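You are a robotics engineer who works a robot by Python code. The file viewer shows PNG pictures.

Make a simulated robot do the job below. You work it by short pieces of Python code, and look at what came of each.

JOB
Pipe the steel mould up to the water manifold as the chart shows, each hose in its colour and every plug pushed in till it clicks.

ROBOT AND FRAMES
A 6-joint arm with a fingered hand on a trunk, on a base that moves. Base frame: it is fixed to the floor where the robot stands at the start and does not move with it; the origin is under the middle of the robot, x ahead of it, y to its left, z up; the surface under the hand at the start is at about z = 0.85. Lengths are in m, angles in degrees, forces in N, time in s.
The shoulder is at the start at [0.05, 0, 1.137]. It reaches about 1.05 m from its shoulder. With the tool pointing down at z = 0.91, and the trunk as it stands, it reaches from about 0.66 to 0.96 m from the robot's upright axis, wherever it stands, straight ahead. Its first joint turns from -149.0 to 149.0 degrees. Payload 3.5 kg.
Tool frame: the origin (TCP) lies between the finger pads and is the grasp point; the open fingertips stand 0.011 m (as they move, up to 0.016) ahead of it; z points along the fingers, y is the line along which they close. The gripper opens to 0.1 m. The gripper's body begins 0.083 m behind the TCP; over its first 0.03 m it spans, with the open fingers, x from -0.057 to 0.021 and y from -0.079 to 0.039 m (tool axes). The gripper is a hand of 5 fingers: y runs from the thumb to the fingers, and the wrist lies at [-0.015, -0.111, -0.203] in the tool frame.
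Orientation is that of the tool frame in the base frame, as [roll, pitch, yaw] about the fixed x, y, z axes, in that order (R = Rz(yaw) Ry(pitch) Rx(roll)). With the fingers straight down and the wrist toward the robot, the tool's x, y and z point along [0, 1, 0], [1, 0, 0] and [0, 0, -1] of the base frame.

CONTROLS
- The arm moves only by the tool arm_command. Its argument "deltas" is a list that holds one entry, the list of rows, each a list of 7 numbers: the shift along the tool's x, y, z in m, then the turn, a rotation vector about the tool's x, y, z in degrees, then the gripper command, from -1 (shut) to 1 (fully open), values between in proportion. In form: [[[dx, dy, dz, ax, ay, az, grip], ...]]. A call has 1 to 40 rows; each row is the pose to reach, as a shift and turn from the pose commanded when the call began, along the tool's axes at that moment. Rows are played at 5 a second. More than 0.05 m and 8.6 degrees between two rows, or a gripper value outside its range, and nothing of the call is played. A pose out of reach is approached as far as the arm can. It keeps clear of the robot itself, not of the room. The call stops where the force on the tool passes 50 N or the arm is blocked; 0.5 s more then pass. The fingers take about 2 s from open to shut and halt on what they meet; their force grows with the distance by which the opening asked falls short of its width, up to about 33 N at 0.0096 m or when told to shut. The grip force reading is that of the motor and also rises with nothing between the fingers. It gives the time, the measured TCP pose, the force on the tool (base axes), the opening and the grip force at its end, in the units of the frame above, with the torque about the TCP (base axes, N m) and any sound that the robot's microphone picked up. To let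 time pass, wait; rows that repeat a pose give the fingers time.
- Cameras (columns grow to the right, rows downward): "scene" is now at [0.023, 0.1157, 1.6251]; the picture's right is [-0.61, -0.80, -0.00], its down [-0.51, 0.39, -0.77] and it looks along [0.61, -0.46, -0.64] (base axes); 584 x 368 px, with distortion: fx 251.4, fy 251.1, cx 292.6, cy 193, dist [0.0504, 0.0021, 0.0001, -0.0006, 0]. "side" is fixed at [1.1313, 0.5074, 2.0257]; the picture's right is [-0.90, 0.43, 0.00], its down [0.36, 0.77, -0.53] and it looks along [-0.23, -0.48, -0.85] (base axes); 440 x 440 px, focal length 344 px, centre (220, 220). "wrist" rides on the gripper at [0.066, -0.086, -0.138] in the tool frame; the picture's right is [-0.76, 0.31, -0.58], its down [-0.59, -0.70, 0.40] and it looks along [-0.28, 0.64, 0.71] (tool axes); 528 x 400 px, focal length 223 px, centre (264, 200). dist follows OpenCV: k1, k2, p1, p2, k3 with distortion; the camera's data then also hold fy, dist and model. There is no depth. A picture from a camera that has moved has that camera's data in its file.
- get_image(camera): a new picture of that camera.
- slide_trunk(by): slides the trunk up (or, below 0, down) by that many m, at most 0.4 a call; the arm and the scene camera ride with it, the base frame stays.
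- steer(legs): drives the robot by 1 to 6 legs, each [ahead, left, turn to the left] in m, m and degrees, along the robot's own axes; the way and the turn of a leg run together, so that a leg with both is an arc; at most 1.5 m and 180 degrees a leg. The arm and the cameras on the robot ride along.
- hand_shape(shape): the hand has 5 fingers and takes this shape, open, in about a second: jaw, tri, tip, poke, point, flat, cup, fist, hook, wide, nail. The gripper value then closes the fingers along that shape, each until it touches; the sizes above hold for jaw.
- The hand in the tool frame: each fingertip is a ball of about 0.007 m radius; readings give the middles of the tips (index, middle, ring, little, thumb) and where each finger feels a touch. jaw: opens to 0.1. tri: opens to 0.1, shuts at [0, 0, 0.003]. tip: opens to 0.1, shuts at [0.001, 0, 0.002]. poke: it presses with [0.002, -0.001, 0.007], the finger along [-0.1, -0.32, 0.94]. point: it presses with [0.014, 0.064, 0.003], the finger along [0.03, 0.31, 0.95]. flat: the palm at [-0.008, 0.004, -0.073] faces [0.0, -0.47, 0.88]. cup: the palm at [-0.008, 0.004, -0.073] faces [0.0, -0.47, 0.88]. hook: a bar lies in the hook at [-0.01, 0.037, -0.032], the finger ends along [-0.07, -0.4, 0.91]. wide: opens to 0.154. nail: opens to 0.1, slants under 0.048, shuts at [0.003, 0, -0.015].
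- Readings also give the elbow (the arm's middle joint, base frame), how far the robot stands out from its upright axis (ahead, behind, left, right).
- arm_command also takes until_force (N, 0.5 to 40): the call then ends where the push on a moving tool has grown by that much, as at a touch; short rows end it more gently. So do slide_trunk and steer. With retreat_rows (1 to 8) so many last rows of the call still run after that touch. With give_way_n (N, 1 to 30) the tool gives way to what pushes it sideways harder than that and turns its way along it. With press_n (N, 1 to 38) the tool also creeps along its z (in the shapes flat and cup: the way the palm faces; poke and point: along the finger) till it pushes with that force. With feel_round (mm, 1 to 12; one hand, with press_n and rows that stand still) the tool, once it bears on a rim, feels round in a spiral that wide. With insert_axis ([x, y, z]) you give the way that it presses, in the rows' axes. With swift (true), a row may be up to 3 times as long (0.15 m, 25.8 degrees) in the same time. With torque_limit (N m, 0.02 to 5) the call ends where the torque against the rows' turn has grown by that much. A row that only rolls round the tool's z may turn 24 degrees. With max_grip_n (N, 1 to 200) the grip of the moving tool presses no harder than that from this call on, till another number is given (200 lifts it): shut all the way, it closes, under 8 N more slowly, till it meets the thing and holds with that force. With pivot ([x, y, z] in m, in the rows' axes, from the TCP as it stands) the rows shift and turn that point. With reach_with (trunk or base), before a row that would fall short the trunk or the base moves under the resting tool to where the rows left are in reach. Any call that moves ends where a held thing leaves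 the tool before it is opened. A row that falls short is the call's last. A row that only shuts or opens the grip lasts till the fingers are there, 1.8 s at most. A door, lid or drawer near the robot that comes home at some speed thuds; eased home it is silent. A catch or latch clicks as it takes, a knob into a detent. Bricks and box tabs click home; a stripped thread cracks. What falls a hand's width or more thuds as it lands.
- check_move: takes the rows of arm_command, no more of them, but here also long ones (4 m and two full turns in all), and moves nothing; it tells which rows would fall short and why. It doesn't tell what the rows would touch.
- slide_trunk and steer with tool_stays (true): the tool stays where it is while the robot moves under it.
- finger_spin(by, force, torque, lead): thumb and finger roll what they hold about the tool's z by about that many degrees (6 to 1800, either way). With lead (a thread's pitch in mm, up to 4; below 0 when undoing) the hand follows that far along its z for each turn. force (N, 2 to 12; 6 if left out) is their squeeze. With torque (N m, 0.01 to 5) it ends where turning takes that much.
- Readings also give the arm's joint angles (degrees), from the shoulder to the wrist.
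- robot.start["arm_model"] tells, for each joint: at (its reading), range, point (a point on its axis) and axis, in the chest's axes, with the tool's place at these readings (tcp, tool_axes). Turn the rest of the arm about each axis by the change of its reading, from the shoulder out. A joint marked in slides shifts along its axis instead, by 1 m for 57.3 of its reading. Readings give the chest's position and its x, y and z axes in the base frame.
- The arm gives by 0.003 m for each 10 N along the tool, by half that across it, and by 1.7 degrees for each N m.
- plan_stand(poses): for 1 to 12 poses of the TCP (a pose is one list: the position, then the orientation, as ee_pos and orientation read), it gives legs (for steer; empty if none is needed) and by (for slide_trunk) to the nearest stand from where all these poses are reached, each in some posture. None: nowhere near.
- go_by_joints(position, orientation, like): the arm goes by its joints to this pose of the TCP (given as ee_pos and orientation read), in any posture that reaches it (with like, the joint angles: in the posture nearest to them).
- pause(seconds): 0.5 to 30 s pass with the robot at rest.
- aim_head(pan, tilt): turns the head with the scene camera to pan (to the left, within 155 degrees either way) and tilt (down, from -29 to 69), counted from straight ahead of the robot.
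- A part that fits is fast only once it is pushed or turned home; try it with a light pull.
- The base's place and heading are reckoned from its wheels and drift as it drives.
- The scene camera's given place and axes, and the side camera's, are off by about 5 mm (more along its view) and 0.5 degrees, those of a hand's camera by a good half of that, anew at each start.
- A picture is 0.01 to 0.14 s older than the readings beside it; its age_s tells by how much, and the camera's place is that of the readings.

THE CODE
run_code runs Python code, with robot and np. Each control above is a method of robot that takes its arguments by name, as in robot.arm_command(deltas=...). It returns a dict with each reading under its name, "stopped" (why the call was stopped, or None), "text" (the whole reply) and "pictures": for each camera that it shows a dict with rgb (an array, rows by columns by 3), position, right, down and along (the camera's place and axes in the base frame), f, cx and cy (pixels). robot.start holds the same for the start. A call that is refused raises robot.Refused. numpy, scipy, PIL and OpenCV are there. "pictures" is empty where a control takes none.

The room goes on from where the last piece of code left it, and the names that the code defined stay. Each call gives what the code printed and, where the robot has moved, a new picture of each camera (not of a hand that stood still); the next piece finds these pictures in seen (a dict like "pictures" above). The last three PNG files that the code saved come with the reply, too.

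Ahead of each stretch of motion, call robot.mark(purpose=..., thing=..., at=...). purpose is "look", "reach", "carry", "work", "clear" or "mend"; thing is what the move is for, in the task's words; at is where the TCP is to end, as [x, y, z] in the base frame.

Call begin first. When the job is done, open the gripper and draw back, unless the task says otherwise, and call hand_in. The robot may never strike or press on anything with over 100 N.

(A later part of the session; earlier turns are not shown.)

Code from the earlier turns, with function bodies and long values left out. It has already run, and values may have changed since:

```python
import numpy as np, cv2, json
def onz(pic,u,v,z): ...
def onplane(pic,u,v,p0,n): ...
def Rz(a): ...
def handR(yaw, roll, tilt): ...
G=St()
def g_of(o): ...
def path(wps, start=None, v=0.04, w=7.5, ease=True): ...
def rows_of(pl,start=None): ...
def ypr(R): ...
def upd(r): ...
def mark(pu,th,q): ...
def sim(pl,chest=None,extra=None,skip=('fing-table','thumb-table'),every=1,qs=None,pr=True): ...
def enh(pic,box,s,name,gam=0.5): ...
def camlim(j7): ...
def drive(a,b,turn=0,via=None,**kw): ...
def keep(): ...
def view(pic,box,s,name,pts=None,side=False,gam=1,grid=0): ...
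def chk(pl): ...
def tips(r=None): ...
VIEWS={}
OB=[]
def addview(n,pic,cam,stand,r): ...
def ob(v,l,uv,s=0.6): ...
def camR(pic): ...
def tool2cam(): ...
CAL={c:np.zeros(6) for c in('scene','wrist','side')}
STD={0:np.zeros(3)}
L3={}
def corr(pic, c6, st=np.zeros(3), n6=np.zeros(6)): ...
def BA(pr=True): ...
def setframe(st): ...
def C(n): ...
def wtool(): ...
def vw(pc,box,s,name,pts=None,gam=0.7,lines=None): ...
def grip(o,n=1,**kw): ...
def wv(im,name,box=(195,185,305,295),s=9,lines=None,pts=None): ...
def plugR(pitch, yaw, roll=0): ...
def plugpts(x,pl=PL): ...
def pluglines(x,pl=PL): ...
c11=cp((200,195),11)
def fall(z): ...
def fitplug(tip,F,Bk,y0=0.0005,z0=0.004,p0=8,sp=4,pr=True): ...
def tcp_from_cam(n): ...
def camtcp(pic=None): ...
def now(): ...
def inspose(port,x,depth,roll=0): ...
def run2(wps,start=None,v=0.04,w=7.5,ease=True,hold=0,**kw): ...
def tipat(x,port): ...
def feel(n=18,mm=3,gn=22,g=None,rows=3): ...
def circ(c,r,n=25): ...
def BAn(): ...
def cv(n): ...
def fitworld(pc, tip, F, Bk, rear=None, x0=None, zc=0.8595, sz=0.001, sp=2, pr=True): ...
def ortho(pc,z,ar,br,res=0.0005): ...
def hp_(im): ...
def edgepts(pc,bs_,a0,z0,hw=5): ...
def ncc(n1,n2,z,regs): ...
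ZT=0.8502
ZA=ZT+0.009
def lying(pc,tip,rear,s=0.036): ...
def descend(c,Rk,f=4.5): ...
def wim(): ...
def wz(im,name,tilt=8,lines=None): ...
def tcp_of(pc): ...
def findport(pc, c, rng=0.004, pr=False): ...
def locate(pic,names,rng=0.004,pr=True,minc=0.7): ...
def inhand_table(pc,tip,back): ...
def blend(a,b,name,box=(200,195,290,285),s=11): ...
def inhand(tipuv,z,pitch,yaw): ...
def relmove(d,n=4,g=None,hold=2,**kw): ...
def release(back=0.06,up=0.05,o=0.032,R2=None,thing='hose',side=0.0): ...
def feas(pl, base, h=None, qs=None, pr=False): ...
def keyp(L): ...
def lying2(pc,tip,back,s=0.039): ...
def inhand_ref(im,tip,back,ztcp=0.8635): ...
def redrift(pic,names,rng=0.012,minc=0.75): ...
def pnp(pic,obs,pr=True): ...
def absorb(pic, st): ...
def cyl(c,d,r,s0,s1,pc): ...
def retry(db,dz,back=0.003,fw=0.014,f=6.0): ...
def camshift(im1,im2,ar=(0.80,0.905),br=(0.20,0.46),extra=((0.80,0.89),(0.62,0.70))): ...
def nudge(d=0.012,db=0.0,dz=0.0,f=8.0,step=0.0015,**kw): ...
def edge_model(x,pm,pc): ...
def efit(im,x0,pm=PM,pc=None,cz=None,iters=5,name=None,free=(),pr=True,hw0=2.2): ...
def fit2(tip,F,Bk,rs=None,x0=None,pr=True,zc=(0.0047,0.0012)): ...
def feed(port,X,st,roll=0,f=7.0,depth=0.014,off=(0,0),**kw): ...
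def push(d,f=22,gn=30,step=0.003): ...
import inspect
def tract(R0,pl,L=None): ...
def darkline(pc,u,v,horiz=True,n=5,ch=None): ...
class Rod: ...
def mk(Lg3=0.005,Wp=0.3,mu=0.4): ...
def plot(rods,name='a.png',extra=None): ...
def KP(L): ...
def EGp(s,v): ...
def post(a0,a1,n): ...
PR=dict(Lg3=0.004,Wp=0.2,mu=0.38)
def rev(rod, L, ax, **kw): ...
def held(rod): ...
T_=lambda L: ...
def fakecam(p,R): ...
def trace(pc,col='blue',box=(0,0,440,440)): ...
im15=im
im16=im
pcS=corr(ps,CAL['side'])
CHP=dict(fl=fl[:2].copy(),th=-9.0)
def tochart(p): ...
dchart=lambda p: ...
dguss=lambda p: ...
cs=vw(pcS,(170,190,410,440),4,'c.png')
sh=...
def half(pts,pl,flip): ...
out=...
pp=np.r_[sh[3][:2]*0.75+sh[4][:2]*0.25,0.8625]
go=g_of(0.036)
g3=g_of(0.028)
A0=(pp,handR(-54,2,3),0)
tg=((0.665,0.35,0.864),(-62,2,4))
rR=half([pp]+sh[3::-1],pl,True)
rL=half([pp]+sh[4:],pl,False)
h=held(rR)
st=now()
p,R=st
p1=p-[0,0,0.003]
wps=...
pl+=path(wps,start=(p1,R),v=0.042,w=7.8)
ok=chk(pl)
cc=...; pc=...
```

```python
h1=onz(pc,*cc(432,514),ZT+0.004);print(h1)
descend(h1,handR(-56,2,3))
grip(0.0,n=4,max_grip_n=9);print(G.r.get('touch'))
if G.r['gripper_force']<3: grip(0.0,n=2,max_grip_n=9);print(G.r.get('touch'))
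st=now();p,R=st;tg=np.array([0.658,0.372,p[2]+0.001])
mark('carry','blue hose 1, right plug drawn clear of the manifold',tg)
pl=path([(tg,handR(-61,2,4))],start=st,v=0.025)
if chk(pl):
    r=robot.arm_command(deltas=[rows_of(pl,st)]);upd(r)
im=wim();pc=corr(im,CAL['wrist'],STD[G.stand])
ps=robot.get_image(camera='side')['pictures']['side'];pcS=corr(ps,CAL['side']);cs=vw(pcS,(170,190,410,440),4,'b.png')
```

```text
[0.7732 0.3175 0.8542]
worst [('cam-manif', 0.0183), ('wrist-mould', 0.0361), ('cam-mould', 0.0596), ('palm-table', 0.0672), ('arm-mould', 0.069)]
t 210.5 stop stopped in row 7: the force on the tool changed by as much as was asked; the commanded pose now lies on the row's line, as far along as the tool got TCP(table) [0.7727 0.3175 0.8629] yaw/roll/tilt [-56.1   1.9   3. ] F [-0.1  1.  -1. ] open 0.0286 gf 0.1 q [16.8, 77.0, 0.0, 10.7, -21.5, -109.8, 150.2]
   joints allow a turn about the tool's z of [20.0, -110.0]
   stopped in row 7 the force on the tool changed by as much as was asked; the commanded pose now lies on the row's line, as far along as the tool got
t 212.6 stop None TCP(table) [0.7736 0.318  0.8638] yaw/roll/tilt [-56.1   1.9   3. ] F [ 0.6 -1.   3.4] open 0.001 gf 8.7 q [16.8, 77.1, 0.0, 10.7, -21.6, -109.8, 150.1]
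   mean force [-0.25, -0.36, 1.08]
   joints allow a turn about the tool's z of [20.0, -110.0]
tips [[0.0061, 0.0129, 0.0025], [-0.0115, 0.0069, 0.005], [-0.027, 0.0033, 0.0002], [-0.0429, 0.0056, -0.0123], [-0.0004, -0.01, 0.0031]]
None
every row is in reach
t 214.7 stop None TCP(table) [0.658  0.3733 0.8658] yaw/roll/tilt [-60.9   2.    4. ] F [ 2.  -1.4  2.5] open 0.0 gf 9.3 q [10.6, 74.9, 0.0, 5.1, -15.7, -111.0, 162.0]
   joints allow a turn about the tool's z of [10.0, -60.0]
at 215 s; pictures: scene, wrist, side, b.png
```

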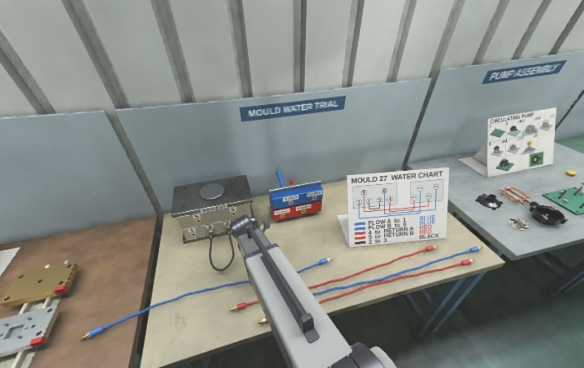

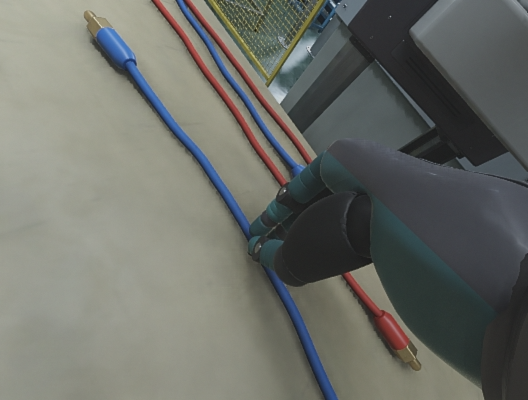

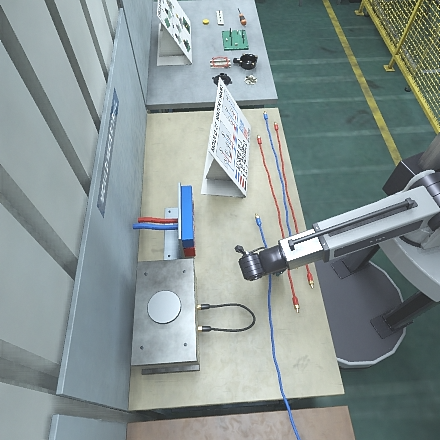

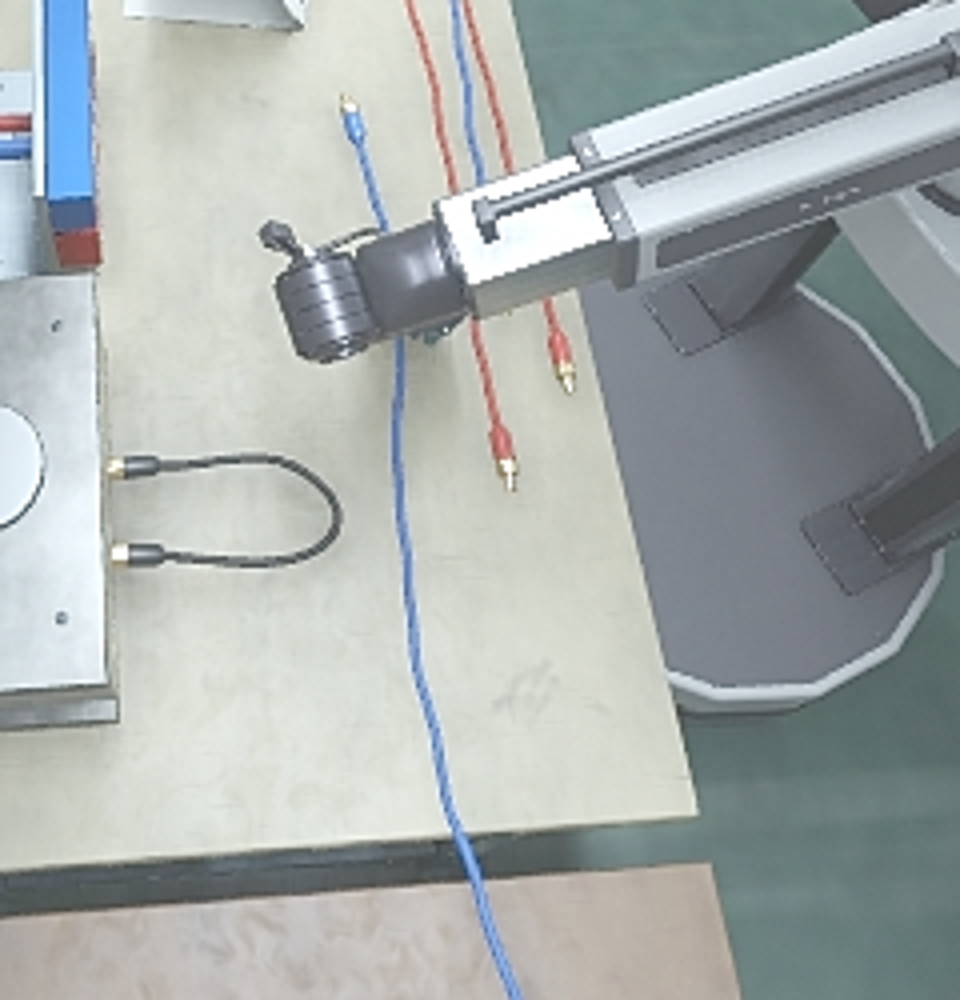

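```python
cc=vw(pc,(50,0,170,120),8,'a.png')
print(onz(pcS,*cs(343,92),ZA),onz(pcS,*cs(358,146),ZA))
t_=onz(pc,88,12,ZA);b_=onz(pc,131,66,ZA);d=(t_-b_)/np.linalg.norm(t_-b_);yw=np.degrees(np.arctan2(d[1],d[0]));g=t_-d*0.038;g[2]=0.8625;print(t_,b_,yw,g)
for o in((yw,2,3),(yw+6,2,3),(yw+10,2,3)):
    print(o,feas(keyp([(g+[0,0,0.027],o),(g,o)]),[0.164,0.337,1.21],qs=G.r['joint angles'],pr=True))
```

```text
[0.6769 0.1326 0.8592] [0.6699 0.1969 0.8592]
[0.6747 0.132  0.8592] [0.6673 0.1918 0.8592] -83.03035950851238 [0.67   0.1697 0.8625]
[0.67 0.17 0.89] [  36.   78.    7.  -17. -114.  158.] ('cam-chart', 0.0801)
[0.67  0.17  0.862] [  36.   76.    7.  -17. -111.  159.] ('palm-table', 0.0667)
(np.float64(-83.03035950851238), 2, 3) ({'slide': 7.097, 'bend': 1.363, 'j5': 147.047, 'j7': 13.468, 'j1': 111.441, 'clr': 0.067}, 'palm-table')
[0.67 0.17 0.89] [  35.   78.    7.  -20. -112.  153.] ('cam-chart', 0.0889)
[0.67  0.17  0.862] [  35.   76.    7.  -20. -110.  154.] ('palm-table', 0.0667)
(np.float64(-77.03035950851238), 2, 3) ({'slide': 6.679, 'bend': 3.054, 'j5': 144.089, 'j7': 18.324, 'j1': 112.439, 'clr': 0.067}, 'palm-table')
[0.67 0.17 0.89] [  34.   78.    6.  -22. -111.  150.] ('palm-table', 0.0937)
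[0.67  0.17  0.862] [  34.   75.    7.  -21. -108.  150.] ('palm-table', 0.0667)
(np.float64(-73.03035950851238), 2, 3) ({'slide': 6.374, 'bend': 4.331, 'j5': 142.208, 'j7': 21.501, 'j1': 113.074, 'clr': 0.067}, 'palm-table')
at 215 s; pictures: a.png
```

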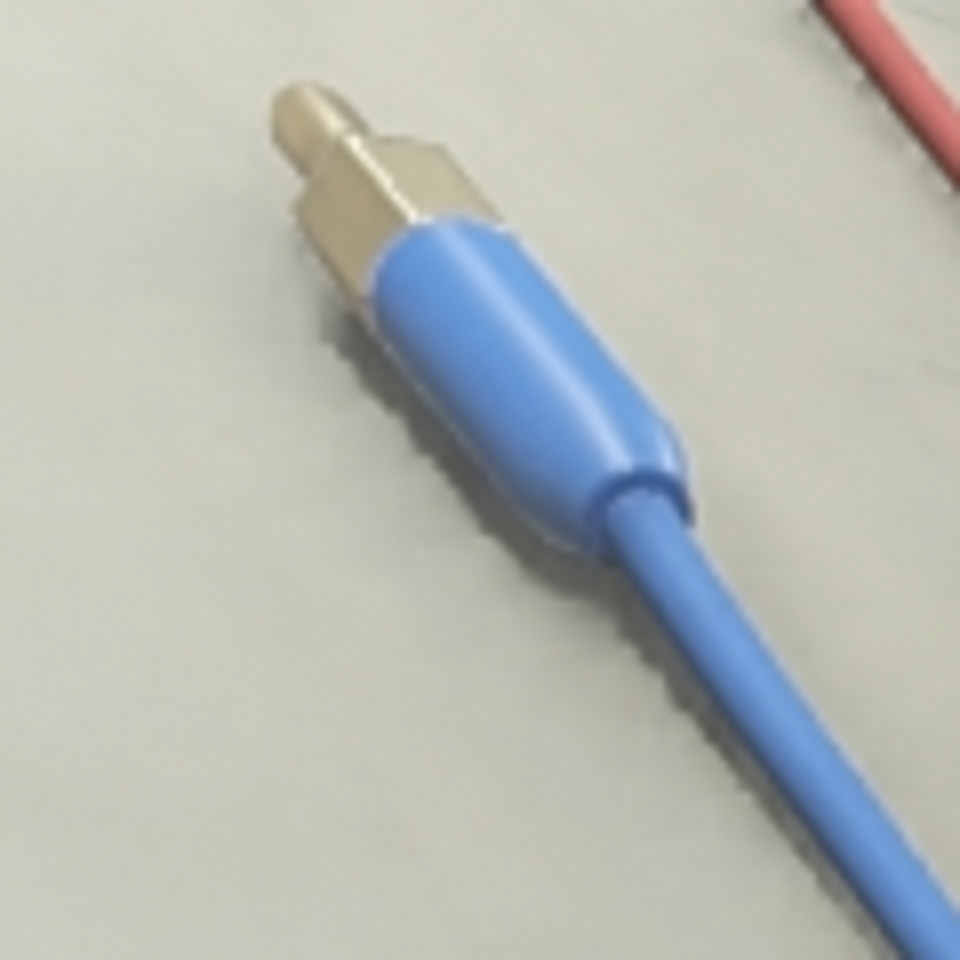

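```python
st=now();p,R=st;go=g_of(0.03);hov=np.array([g[0],g[1],0.886]);Rk=handR(-80,2,4)
pl=[(p+[0,0,0.002],R,go)]*3
pl2=path([(p+[0.004,-0.012,0.02],R),(hov+[-0.002,0.06,0.002],handR(-74,1,4)),(hov,Rk)],start=pl[-1][:2],v=0.035,w=6);pl+=[(a,b,go) for a,b,_ in pl2]
sim(pl,every=3)
if chk(pl):
    mark('reach','blue hose 1, right plug',g)
    r=robot.arm_command(deltas=[rows_of(pl,st)]);G.grip=go;upd(r)
    im=wim();pc=corr(im,CAL['wrist'],STD[G.stand]);cc=vw(pc,(130,130,330,330),5,'a.png')
```

```text
0 [0.657 0.372 0.868] [  11.   75.    5.  -16. -111.  162.] 0.0 [('palm-table', 0.0708), ('wrist-table', 0.1187)]
3 [0.66  0.365 0.882] [  12.   76.    5.  -16. -112.  161.] 0.0 [('palm-table', 0.085), ('cam-mould', 0.1316)]
6 [0.666 0.289 0.888] [  21.   77.    5.  -17. -112.  159.] 0.0 [('palm-table', 0.0908), ('cam-manif', 0.1294)]
9 [0.669 0.2   0.887] [  31.   78.    6.  -19. -112.  156.] 0.0 [('palm-table', 0.0906), ('cam-chart', 0.1212)]
11 [0.67  0.17  0.886] [  35.   78.    7.  -19. -112.  156.] 0.0 [('cam-chart', 0.0865), ('palm-table', 0.0894)]
worst [('palm-table', 0.0708), ('cam-chart', 0.0865), ('wrist-table', 0.1187), ('thumb-chart', 0.1199), ('wrist-manif', 0.1206)]
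every row is in reach
t 217.7 stop None TCP(table) [0.6714 0.1701 0.8844] yaw/roll/tilt [-80.1   1.8   3.9] F [ 0.7  0.8 -0.5] open 0.0323 gf 0.0 q [34.5, 77.7, 0.0, 7.1, -18.7, -112.3, 156.4]
   joints allow a turn about the tool's z of [10.0, -70.0]
at 218 s; pictures: scene, wrist, side, a.png
```

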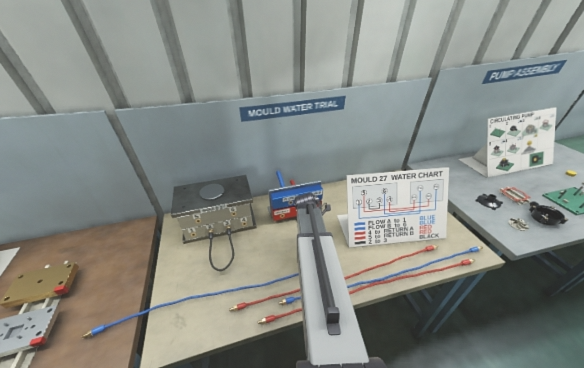

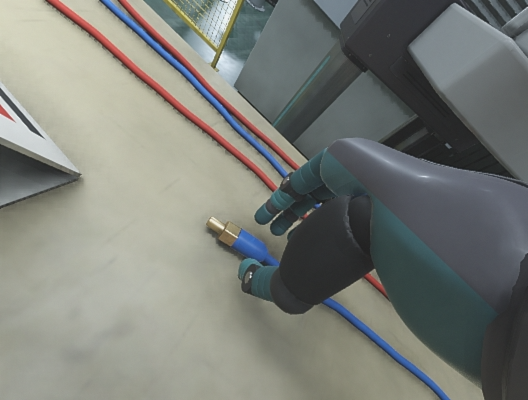

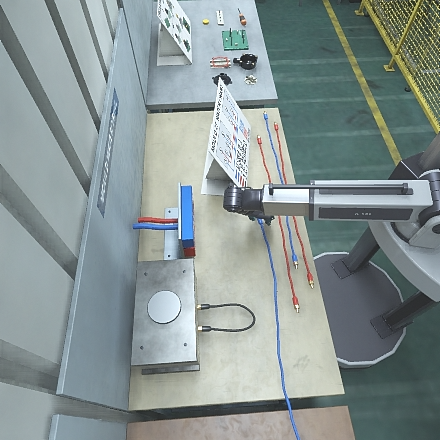

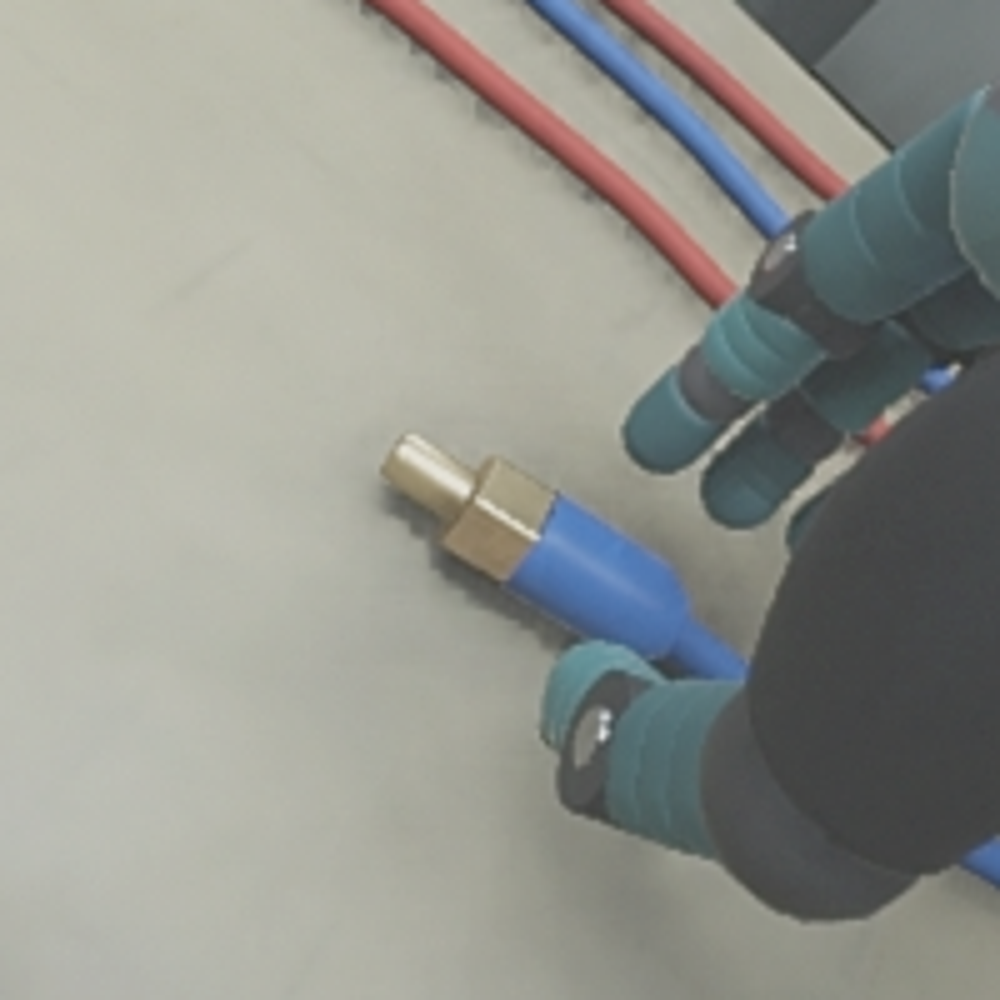

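```python
def pick(c,yw,tilt=4,roll=2,n=16,o=0.006):
    descend(c,handR(yw,roll,tilt))
    grip(o,n=3,max_grip_n=n)
    if G.r['gripper_force']<8: grip(o,n=2,max_grip_n=n)
    print(G.r.get('touch'));im=wim();wz(im,'a.png',tilt=tilt);return im
cR,ywR=lying2(pc,cc(394,452),cc(532,540),s=0.038)
im0=pick(cR,max(ywR,-82));rs=[G.r]
```

```text
tip [0.6708 0.1308 0.8592] len 0.0271 yaw -80.0 grip [0.6641 0.1689 0.8592]
worst [('palm-table', 0.0664), ('cam-chart', 0.0818), ('wrist-table', 0.1142), ('thumb-chart', 0.1159), ('wrist-manif', 0.1171)]
t 219.6 stop stopped in row 6: the force on the tool changed by as much as was asked; the commanded pose now lies on the row's line, as far along as the tool got TCP(table) [0.6656 0.1673 0.8626] yaw/roll/tilt [-80.3   1.9   4.1] F [1.3 0.8 2.1] open 0.0305 gf 0.1 q [34.8, 75.6, 0.0, 7.1, -18.7, -110.1, 156.8]
   touch [None, None, None, None, [0.0022, -0.0244, 0.0118]]
   joints allow a turn about the tool's z of [10.0, -70.0]
   stopped in row 6 the force on the tool changed by as much as was asked; the commanded pose now lies on the row's line, as far along as the tool got
t 221.0 stop None TCP(table) [0.6646 0.1661 0.8627] yaw/roll/tilt [-80.2   2.    3.9] F [0.1 0.1 0.2] open 0.0148 gf 16.4 q [34.8, 75.5, 0.0, 7.1, -18.7, -110.1, 156.8]
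   mean force [0.49, 0.16, 1.33]
   touch [[0.0061, 0.0106, 0.0042], [-0.0114, 0.0107, 0.0047], None, None, [0.0002, -0.0075, 0.0017]]
   joints allow a turn about the tool's z of [10.0, -70.0]
tips [[0.006, 0.0155, 0.0041], [-0.0122, 0.0149, 0.0032], [-0.0268, 0.0099, 0.0007], [-0.0431, 0.0103, -0.0109], [0.0008, -0.0116, 0.0022]]
[[0.0061, 0.0106, 0.0042], [-0.0114, 0.0107, 0.0047], None, None, [0.0002, -0.0075, 0.0017]]
at 221 s; pictures: scene, wrist, side, a.png
```

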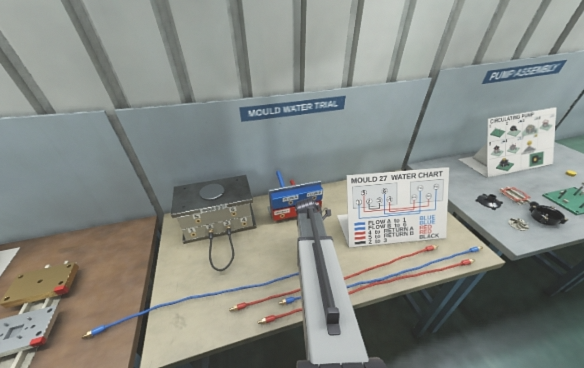

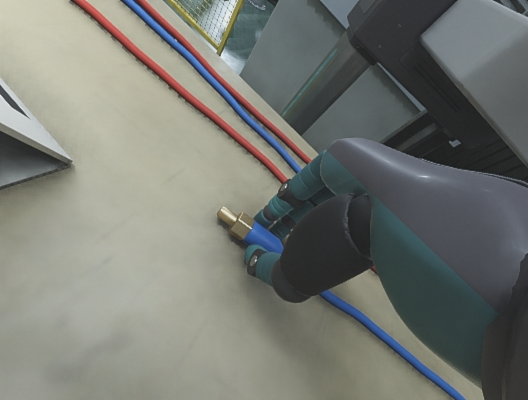

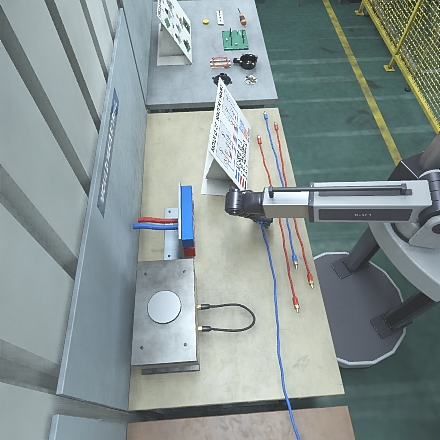

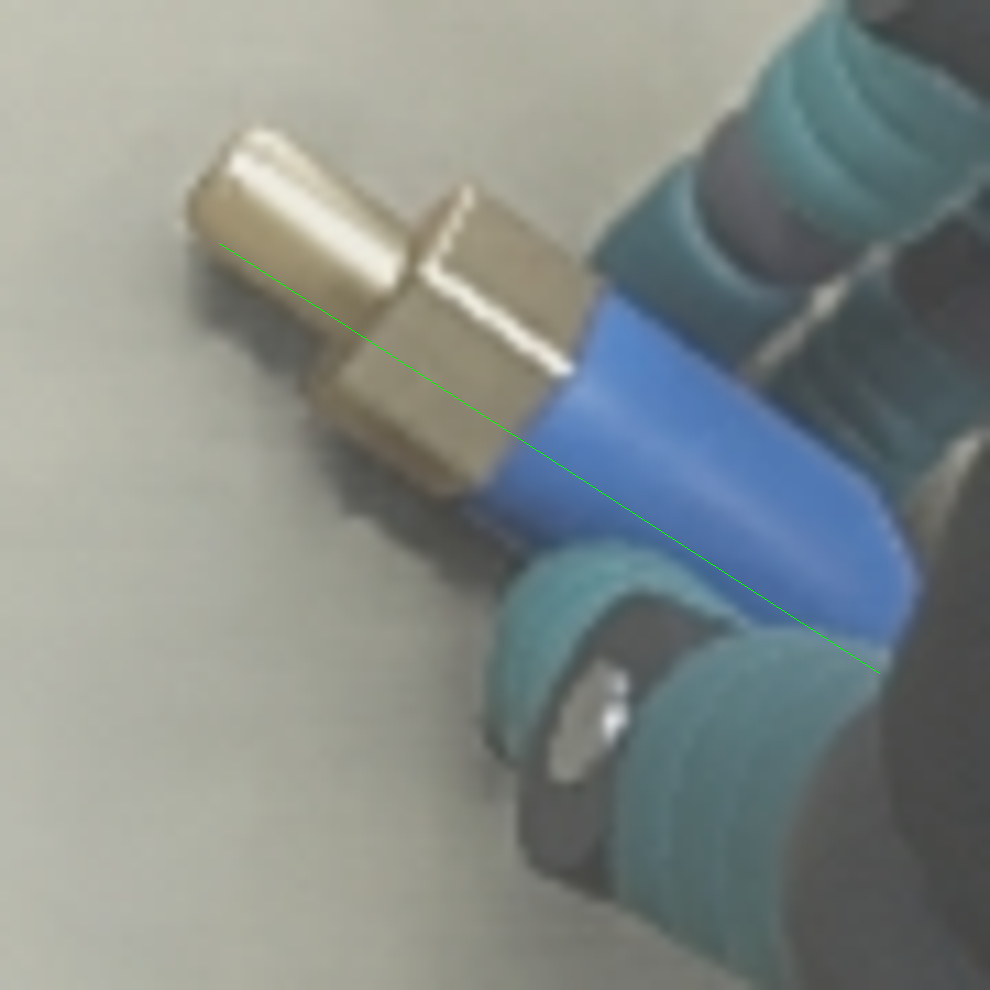

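```python
xr=inhand_ref(im0,c11(222,168),c11(525,395),ztcp=0.8627)
xf=fit2(np.array(c11(222,168)),T_([(472,188),(422,265),(338,375)]),T_([(600,285),(573,372),(472,490)]),rs,zc=(0.0037,0.0012))
st=now();p,R=st
wpsB=KP([((p[0]+0.025,p[1]-0.008,0.895),(-68,2,10)),((0.76,0.14,0.945),(-38,5,16)),((0.835,0.130,0.976),(0,10,14))])
pl=path(wpsB,start=st,v=0.04,w=7.8);sim(pl,every=2);ok=chk(pl)
if ok:
    mark('carry','blue hose 1, right plug to FLOW B',[0.9,0.127,0.968])
    run2(wpsB,start=st,v=0.04,w=7.8);rs=[G.r];print(G.r.get('touch'))
    im1=wim();wz(im1,'a.png',tilt=4);pc=corr(im1,CAL['wrist'],STD[G.stand]);addview('W17',im1,'wrist',G.stand,G.r)
    cc=vw(pc,(60,130,260,380),4,'b.png',pts={k:L3[k] for k in('FA','FB','RA','RB')})
```

```text
in hand [0.0381 0.0048 0.0064 4.1587 4.204  0.    ]
tip [0.0383 0.0054 0.0075] pitch,yaw,roll [ 4.9  5.3 16. ] centre [0.0019 0.0042] cost 11.4 sig [0.0009 1.3802 0.8358]
0 [0.67  0.165 0.871] [  34.   76.    7.  -21. -109.  155.] 0.0 [('palm-table', 0.0733), ('cam-chart', 0.0881)]
2 [0.698 0.156 0.903] [  31.   79.    6.  -31. -105.  146.] 0.0 [('fing-chart', 0.0991), ('palm-table', 0.1005)]
4 [0.731 0.147 0.928] [  29.   81.    6.  -38. -100.  136.] 0.0 [('fing-chart', 0.0827), ('cam-manif', 0.1016)]
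6 [0.764 0.139 0.947] [ 28.  82.   6. -44. -92. 127.] 0.0 [('fing-chart', 0.0708), ('palm-chart', 0.0991)]
8 [0.793 0.134 0.961] [ 28.  83.   6. -47. -83. 115.] 0.0 [('fing-chart', 0.0577), ('palm-chart', 0.0866)]
10 [0.821 0.131 0.972] [ 29.  83.   5. -48. -74. 104.] 0.0 [('fing-chart', 0.0544), ('palm-chart', 0.0791)]
12 [0.835 0.13  0.976] [ 30.  84.   5. -48. -68.  98.] 0.0 [('fing-chart', 0.0496), ('fing-manif', 0.0735)]
worst [('fing-chart', 0.0496), ('palm-table', 0.0733), ('fing-manif', 0.0735), ('palm-chart', 0.0768), ('thumb-manif', 0.0773)]
every row is in reach
t 224.0 stop None TCP(table) [0.8373 0.1295 0.9766] yaw/roll/tilt [ 0.  10.2 13.5] F [-0.1 -0.6 -0.2] open 0.0139 gf 16.2 q [29.2, 83.6, 0.0, 5.5, -48.4, -69.1, 97.7]
   touch [[0.0058, 0.0125, 0.0035], [-0.0105, 0.0104, 0.0039], None, None, [0.0017, -0.0077, 0.0027]]
   joints allow a turn about the tool's z of [90.0, -240.0]
[[0.0058, 0.0125, 0.0035], [-0.0105, 0.0104, 0.0039], None, None, [0.0017, -0.0077, 0.0027]]
at 224 s; pictures: scene, wrist, side, a.png, b.png
```

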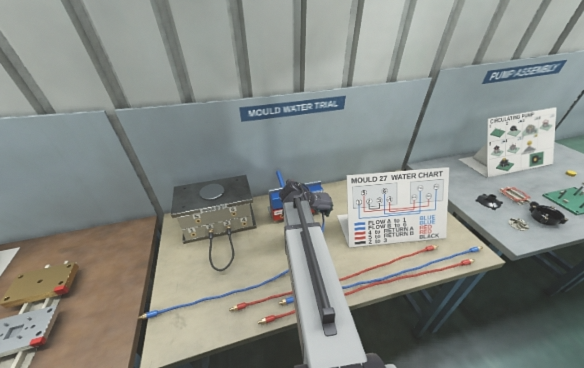

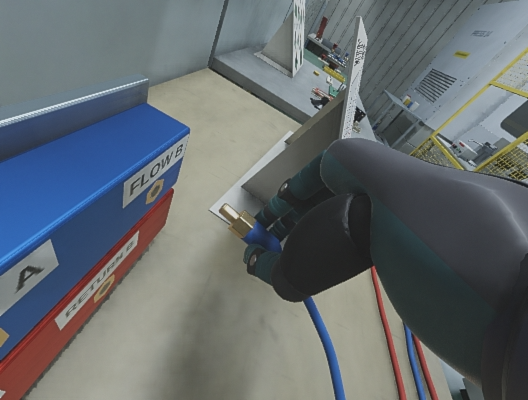

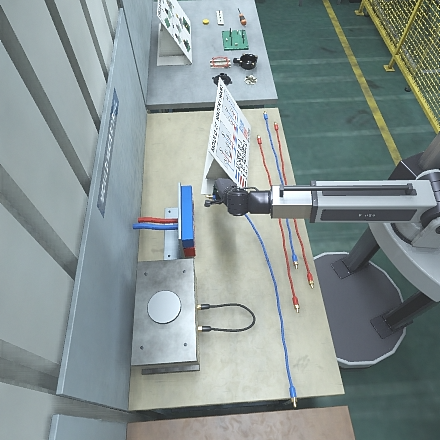

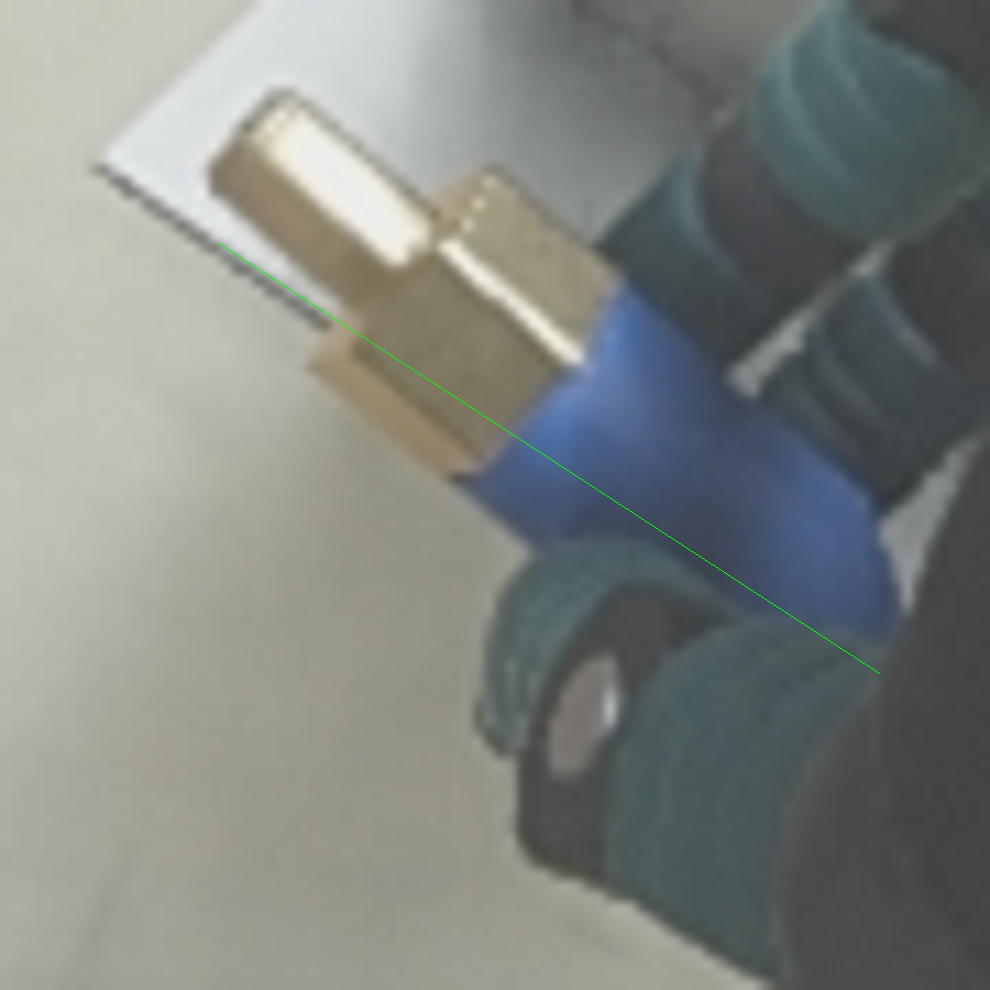

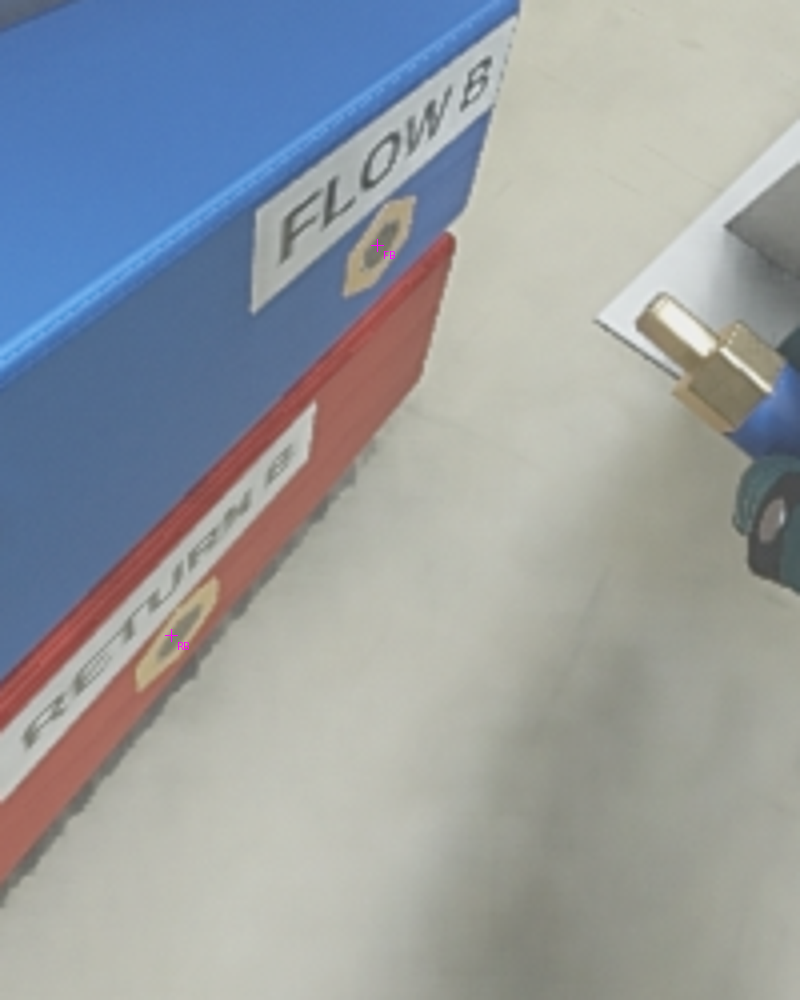

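```python
src=inspect.getsource(findport).replace("yel=(rgb[...,0]-rgb[...,2])/(rgb.sum(2)+30)*3","yel=(rgb[...,0]-rgb[...,2])/(rgb.sum(2)+30)*3 if c[1]>0.35 else np.clip((np.minimum(rgb[...,1],rgb[...,0])-rgb[...,2])/255.,0.03,1)")
exec(src)
pc1=locate(im1,['FB','RB'],minc=0.6);st1=tcp_of(pc1);print(st1[0],camtcp(im1)[0])
x1=fit2(np.array(c11(245,130)),T_([(497,170),(441,243),(350,342),(312,365)]),T_([(620,283),(583,362),(480,467),(447,480)]),rs,zc=(0.0037,0.0012))
vw(pc1,(130,165,180,215),16,'a.png',pts={'FB':L3['FB']},lines=[[L3['FB']+0.012*np.array([0,np.sin(a),np.cos(a)]) for a in np.radians(np.arange(0,361,60))]])
```

```text
port [0.925 0.127 0.966] shift [0.62 0.3 ] ncc 0.82
port [0.925 0.178 0.895] shift [ 2.   -0.96] ncc 0.97
pnp shift mm [ 0.6 -0.2 -2.2] deg [-0.06 -0.06  0.09] res [ 0.7 -0.1 -0.7  0. ]
[0.8362 0.1318 0.9786] [0.8363 0.1302 0.9771]
tip [0.0379 0.0086 0.0065] pitch,yaw,roll [ 4.2  9.4 13.1] centre [0.0023 0.0037] cost 9.9 sig [0.0007 0.9128 0.7686]
at 224 s; pictures: a.png
```

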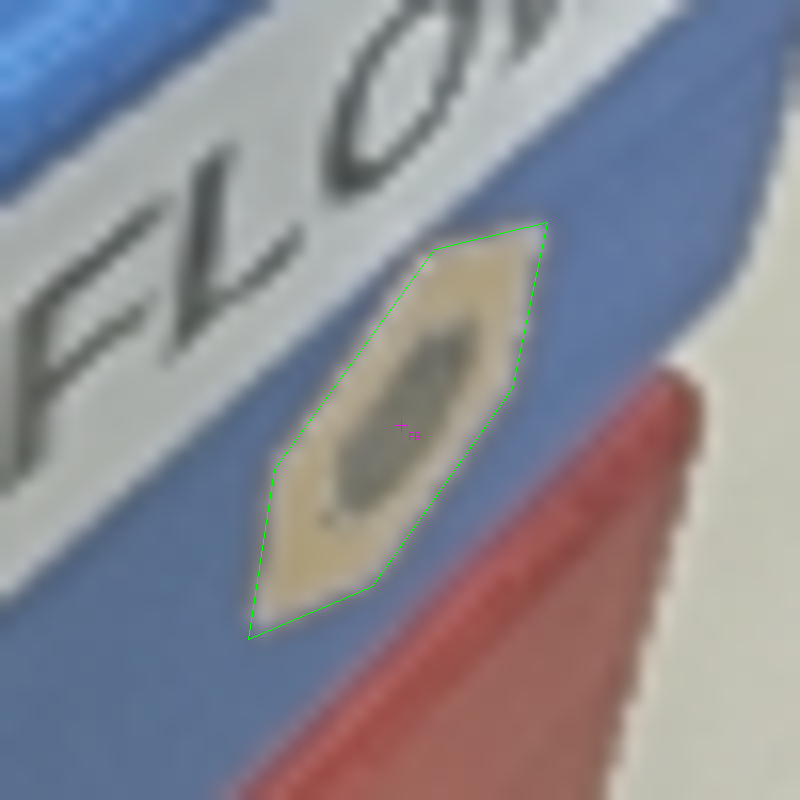

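```python
for v,im_,ks in(('W15',im15,['FA','RA','RB']),('W16',im16,['FA','FB','RA','RB']),('W17',im1,['FB','RB'])):
    pc_=corr(im_,CAL['wrist'],STD[G.stand])
    for k in ks:
        f=findport(pc_,L3[k],0.005,True)
        if f[1]>0.6: ob(v,k,f[0],0.35)
    if v!='W17': print(v,{k:onplane(pc_,*[o for o in OB if o[0]==v and o[1]==k][0][2:4],[0.9247,0,0],np.array([1.,0,0])).round(4)[1:] for k in ks if any(o[0]==v and o[1]==k for o in OB)})
BAn();print({k:L3[k].round(4) for k in('FA','FB','RA','RB','p4','p5','p6')})
print({v:np.r_[VIEWS[v]['nz'][:3]*1000,np.degrees(VIEWS[v]['nz'][3:])].round(2) for v in('W14','W15','W16','W17')})
pc1=locate(im1,['FB','RB'],minc=0.6);st1=tcp_of(pc1);print(st1[0],camtcp(im1)[0])
```

```text
port [0.925 0.237 0.965] shift [-2.4   0.57] ncc 0.71
port [0.925 0.277 0.895] shift [-1.81  1.12] ncc 0.95
port [0.925 0.178 0.895] shift [-1.35  1.32] ncc 0.94
W15 {'FA': array([0.239 , 0.9568]), 'RA': array([0.2791, 0.8839]), 'RB': array([0.1767, 0.8841])}
port [0.925 0.237 0.965] shift [-1.46  0.36] ncc 0.81
port [0.925 0.127 0.966] shift [-1.42  0.41] ncc 0.77
port [0.925 0.277 0.895] shift [-1.2   0.49] ncc 0.97
port [0.925 0.178 0.895] shift [-0.8  0.5] ncc 0.98
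W16 {'FA': array([0.2383, 0.9617]), 'FB': array([0.1273, 0.9621]), 'RA': array([0.2786, 0.8908]), 'RB': array([0.1781, 0.8917])}
port [0.925 0.127 0.966] shift [ 0.75 -0.21] ncc 0.81
port [0.925 0.178 0.895] shift [ 2.01 -0.95] ncc 0.97
cost 63.64176088172606 732
{'scene': array([ 3.13,  1.86, -5.19, -0.03, -0.09,  0.16]), 'wrist': array([-1.98,  2.75,  6.61, -0.  ,  0.01, -0.25]), 'side': array([-0.46, -0.46,  1.45, -0.21, -0.07, -0.17])}
{0: array([0., 0., 0.]), 1: array([ 4.  , -3.72, -0.01]), 2: array([ 3.62, -1.6 ,  0.02]), 3: array([2.56, 3.3 , 0.07]), 5: array([1.81, 4.57, 0.05])}
[('W2', 'tBR', array([-1.7, -0.3])), ('tips', [[-0.6, -0.2], [0.6, -0.5], [1.2, -0.2], [-0.8, -0.4], [-0.3, 0.4], [-0.7, -0.3], [-0.3, -0.4]])]
{'FA': array([0.925 , 0.2367, 0.9658]), 'FB': array([0.9253, 0.1268, 0.966 ]), 'RA': array([0.9252, 0.2764, 0.8953]), 'RB': array([0.9252, 0.1767, 0.8954]), 'p4': array([0.9241, 0.4463, 0.8955]), 'p5': array([0.9238, 0.6222, 0.9658]), 'p6': array([0.9239, 0.4817, 0.9659])}
{'W14': array([ 0.41,  0.42,  0.34, -0.03,  0.02, -0.  ]), 'W15': array([ 0.91, -0.36,  0.03,  0.03,  0.06,  0.02]), 'W16': array([ 0.19,  0.03, -0.04, -0.01,  0.02, -0.  ]), 'W17': array([-0.03,  0.6 , -0.17, -0.03, -0.01, -0.01])}
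port [0.925 0.127 0.966] shift [ 0.31 -0.73] ncc 0.83
port [0.925 0.177 0.895] shift [ 0.26 -0.98] ncc 0.97
pnp shift mm [-0.   0.5 -0.3] deg [-0.01  0.   -0.03] res [-0.1 -0.1  0.1  0.1]
[0.8379 0.1302 0.9769] [0.8381 0.1297 0.9771]
at 224 s; pictures: none, as the robot has not moved
```

```python
port=L3['FB'].copy();X=inhand(c11(245,130),0.0056,3.2,9.5)
p1,R1=inspose(port,X,-0.011,10);print(p1,ypr(R1));pe,Re=inspose(port,X,0.014,10);sim([(p1,R1,0),(pe,Re,0)])
st=(st1[0],st1[1])
mark('work','blue hose 1, right plug into FLOW B',pe)
run2([(p1,R1)],start=st,v=0.016,w=5);rs=[G.r];print(G.r.get('touch'))
im2=wim();wz(im2,'a.png',tilt=4);pc=corr(im2,CAL['wrist'],STD[G.stand]);print(tcp_of(pc)[0],p1)
cc=vw(pc,(170,150,290,290),7,'b.png',pts={'FB':port})
```

```text
in hand [0.0379 0.0079 0.0056 3.2    9.5    0.    ]
[0.8754 0.129  0.9691] [ 9.6447 10.3896  1.489 ]
0 [0.875 0.129 0.969] [ 29.  84.   9. -47. -72.  83.] 0.0 [('fing-manif', 0.0274), ('thumb-manif', 0.0379)]
1 [0.9   0.129 0.969] [ 29.  85.  10. -47. -72.  83.] 0.0 [('fing-manif', 0.0024), ('thumb-manif', 0.0129)]
worst [('fing-manif', 0.0024), ('thumb-manif', 0.0129), ('palm-manif', 0.0224), ('fing-chart', 0.0563), ('wrist-manif', 0.0681)]
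t 225.2 stop None TCP(table) [0.8762 0.1275 0.9683] yaw/roll/tilt [ 9.3 10.   1.8] F [-0.3 -0.1  0. ] open 0.0138 gf 15.3 q [29.1, 84.3, 0.0, 8.6, -46.6, -72.0, 83.3]
   touch [[0.0055, 0.0122, 0.0041], [-0.0105, 0.0099, 0.0044], None, None, [0.0015, -0.0072, 0.002]]
   joints allow a turn about the tool's z of [80.0, -220.0]
[[0.0055, 0.0122, 0.0041], [-0.0105, 0.0099, 0.0044], None, None, [0.0015, -0.0072, 0.002]]
[0.8762 0.129  0.9681] [0.8754 0.129  0.9691]
at 225 s; pictures: scene, wrist, side, a.png, b.png
```

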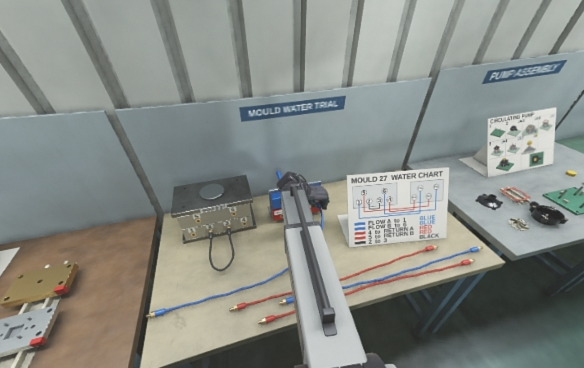

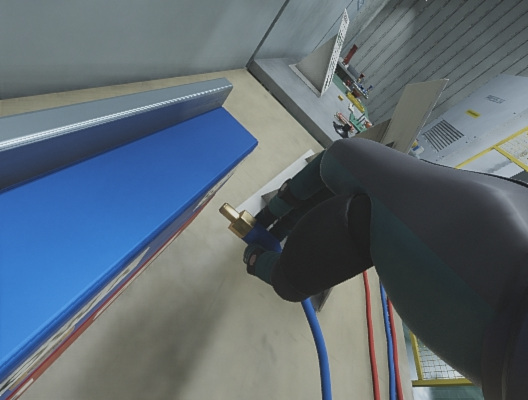

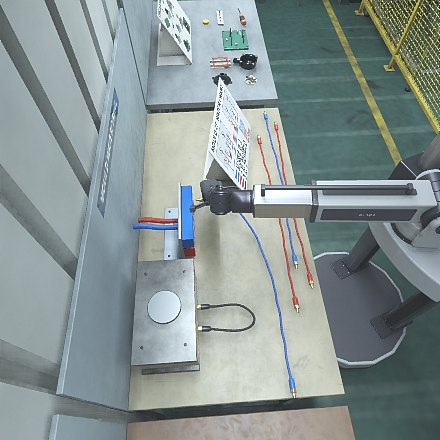

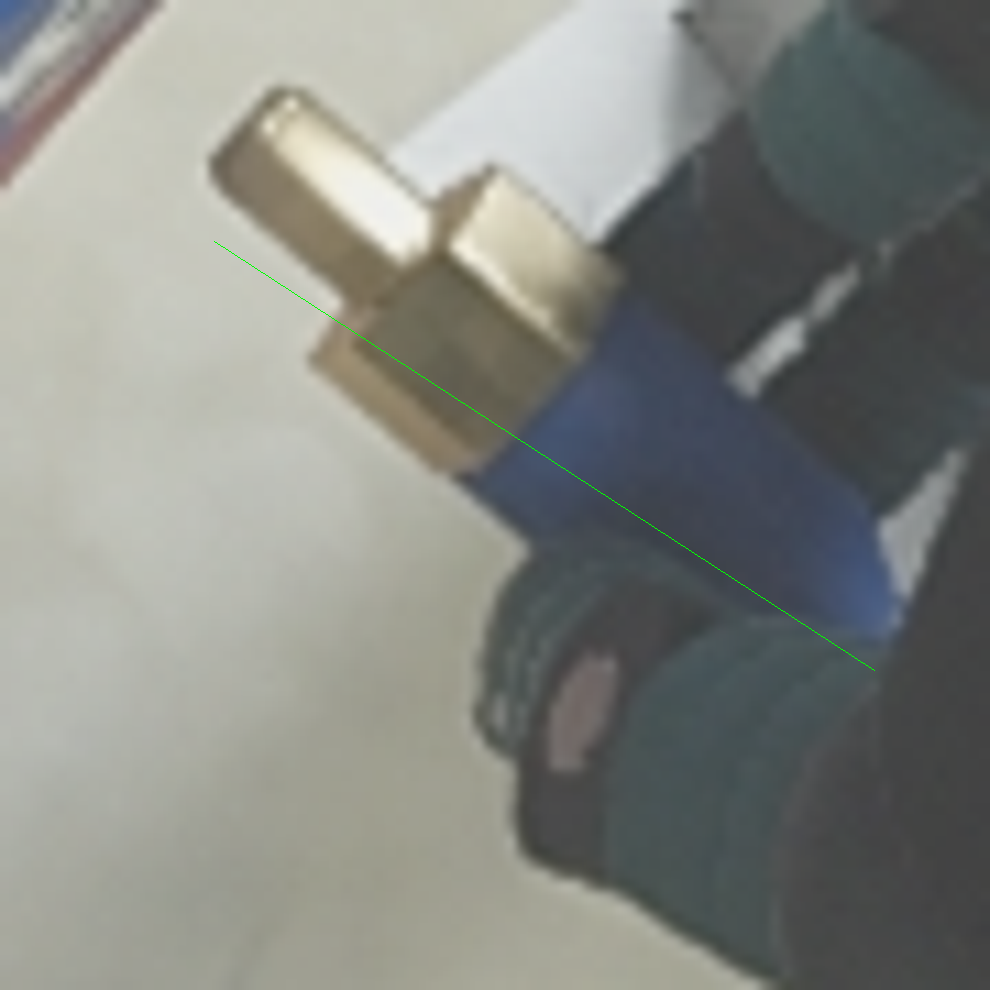

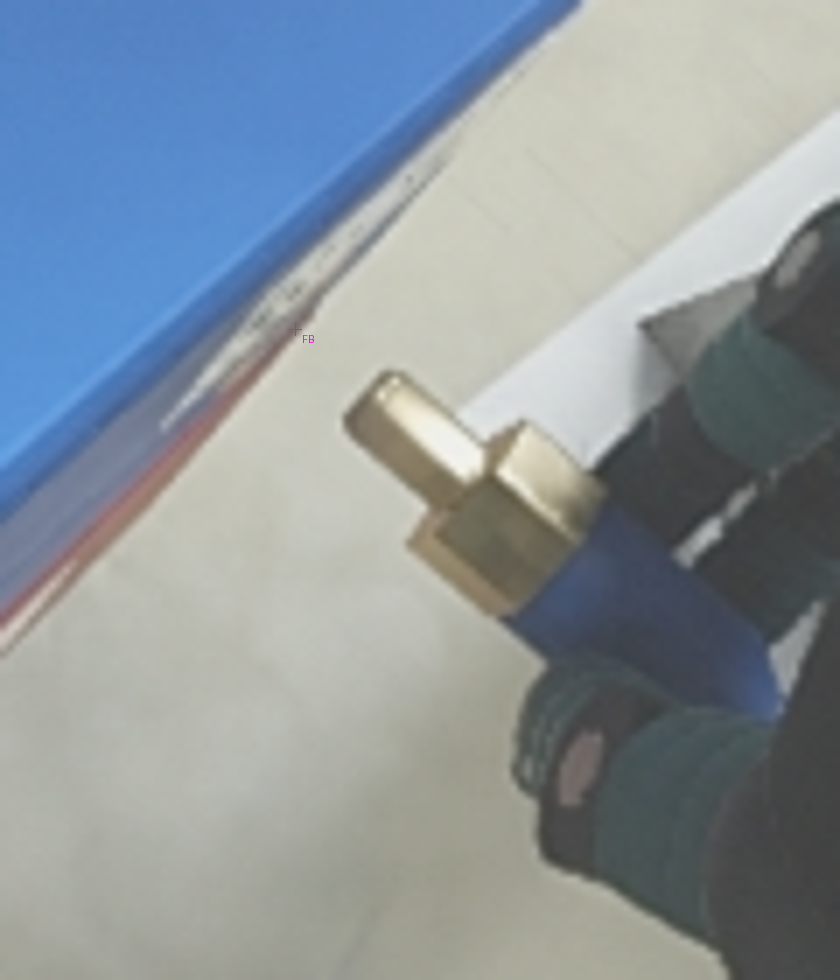

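```python
ca=vw(pc1,(110,120,200,220),9,'a.png')
cb=vw(pc,(185,160,245,220),16,'b.png',lines=[[L3['FB']+0.012*np.array([0,np.sin(a),np.cos(a)]) for a in np.radians(np.arange(0,361,60))]])
cb=vw(pc,(185,160,245,220),16,'c.png',gam=1.0)
```

```text
at 225 s; pictures: a.png, b.png, c.png
```

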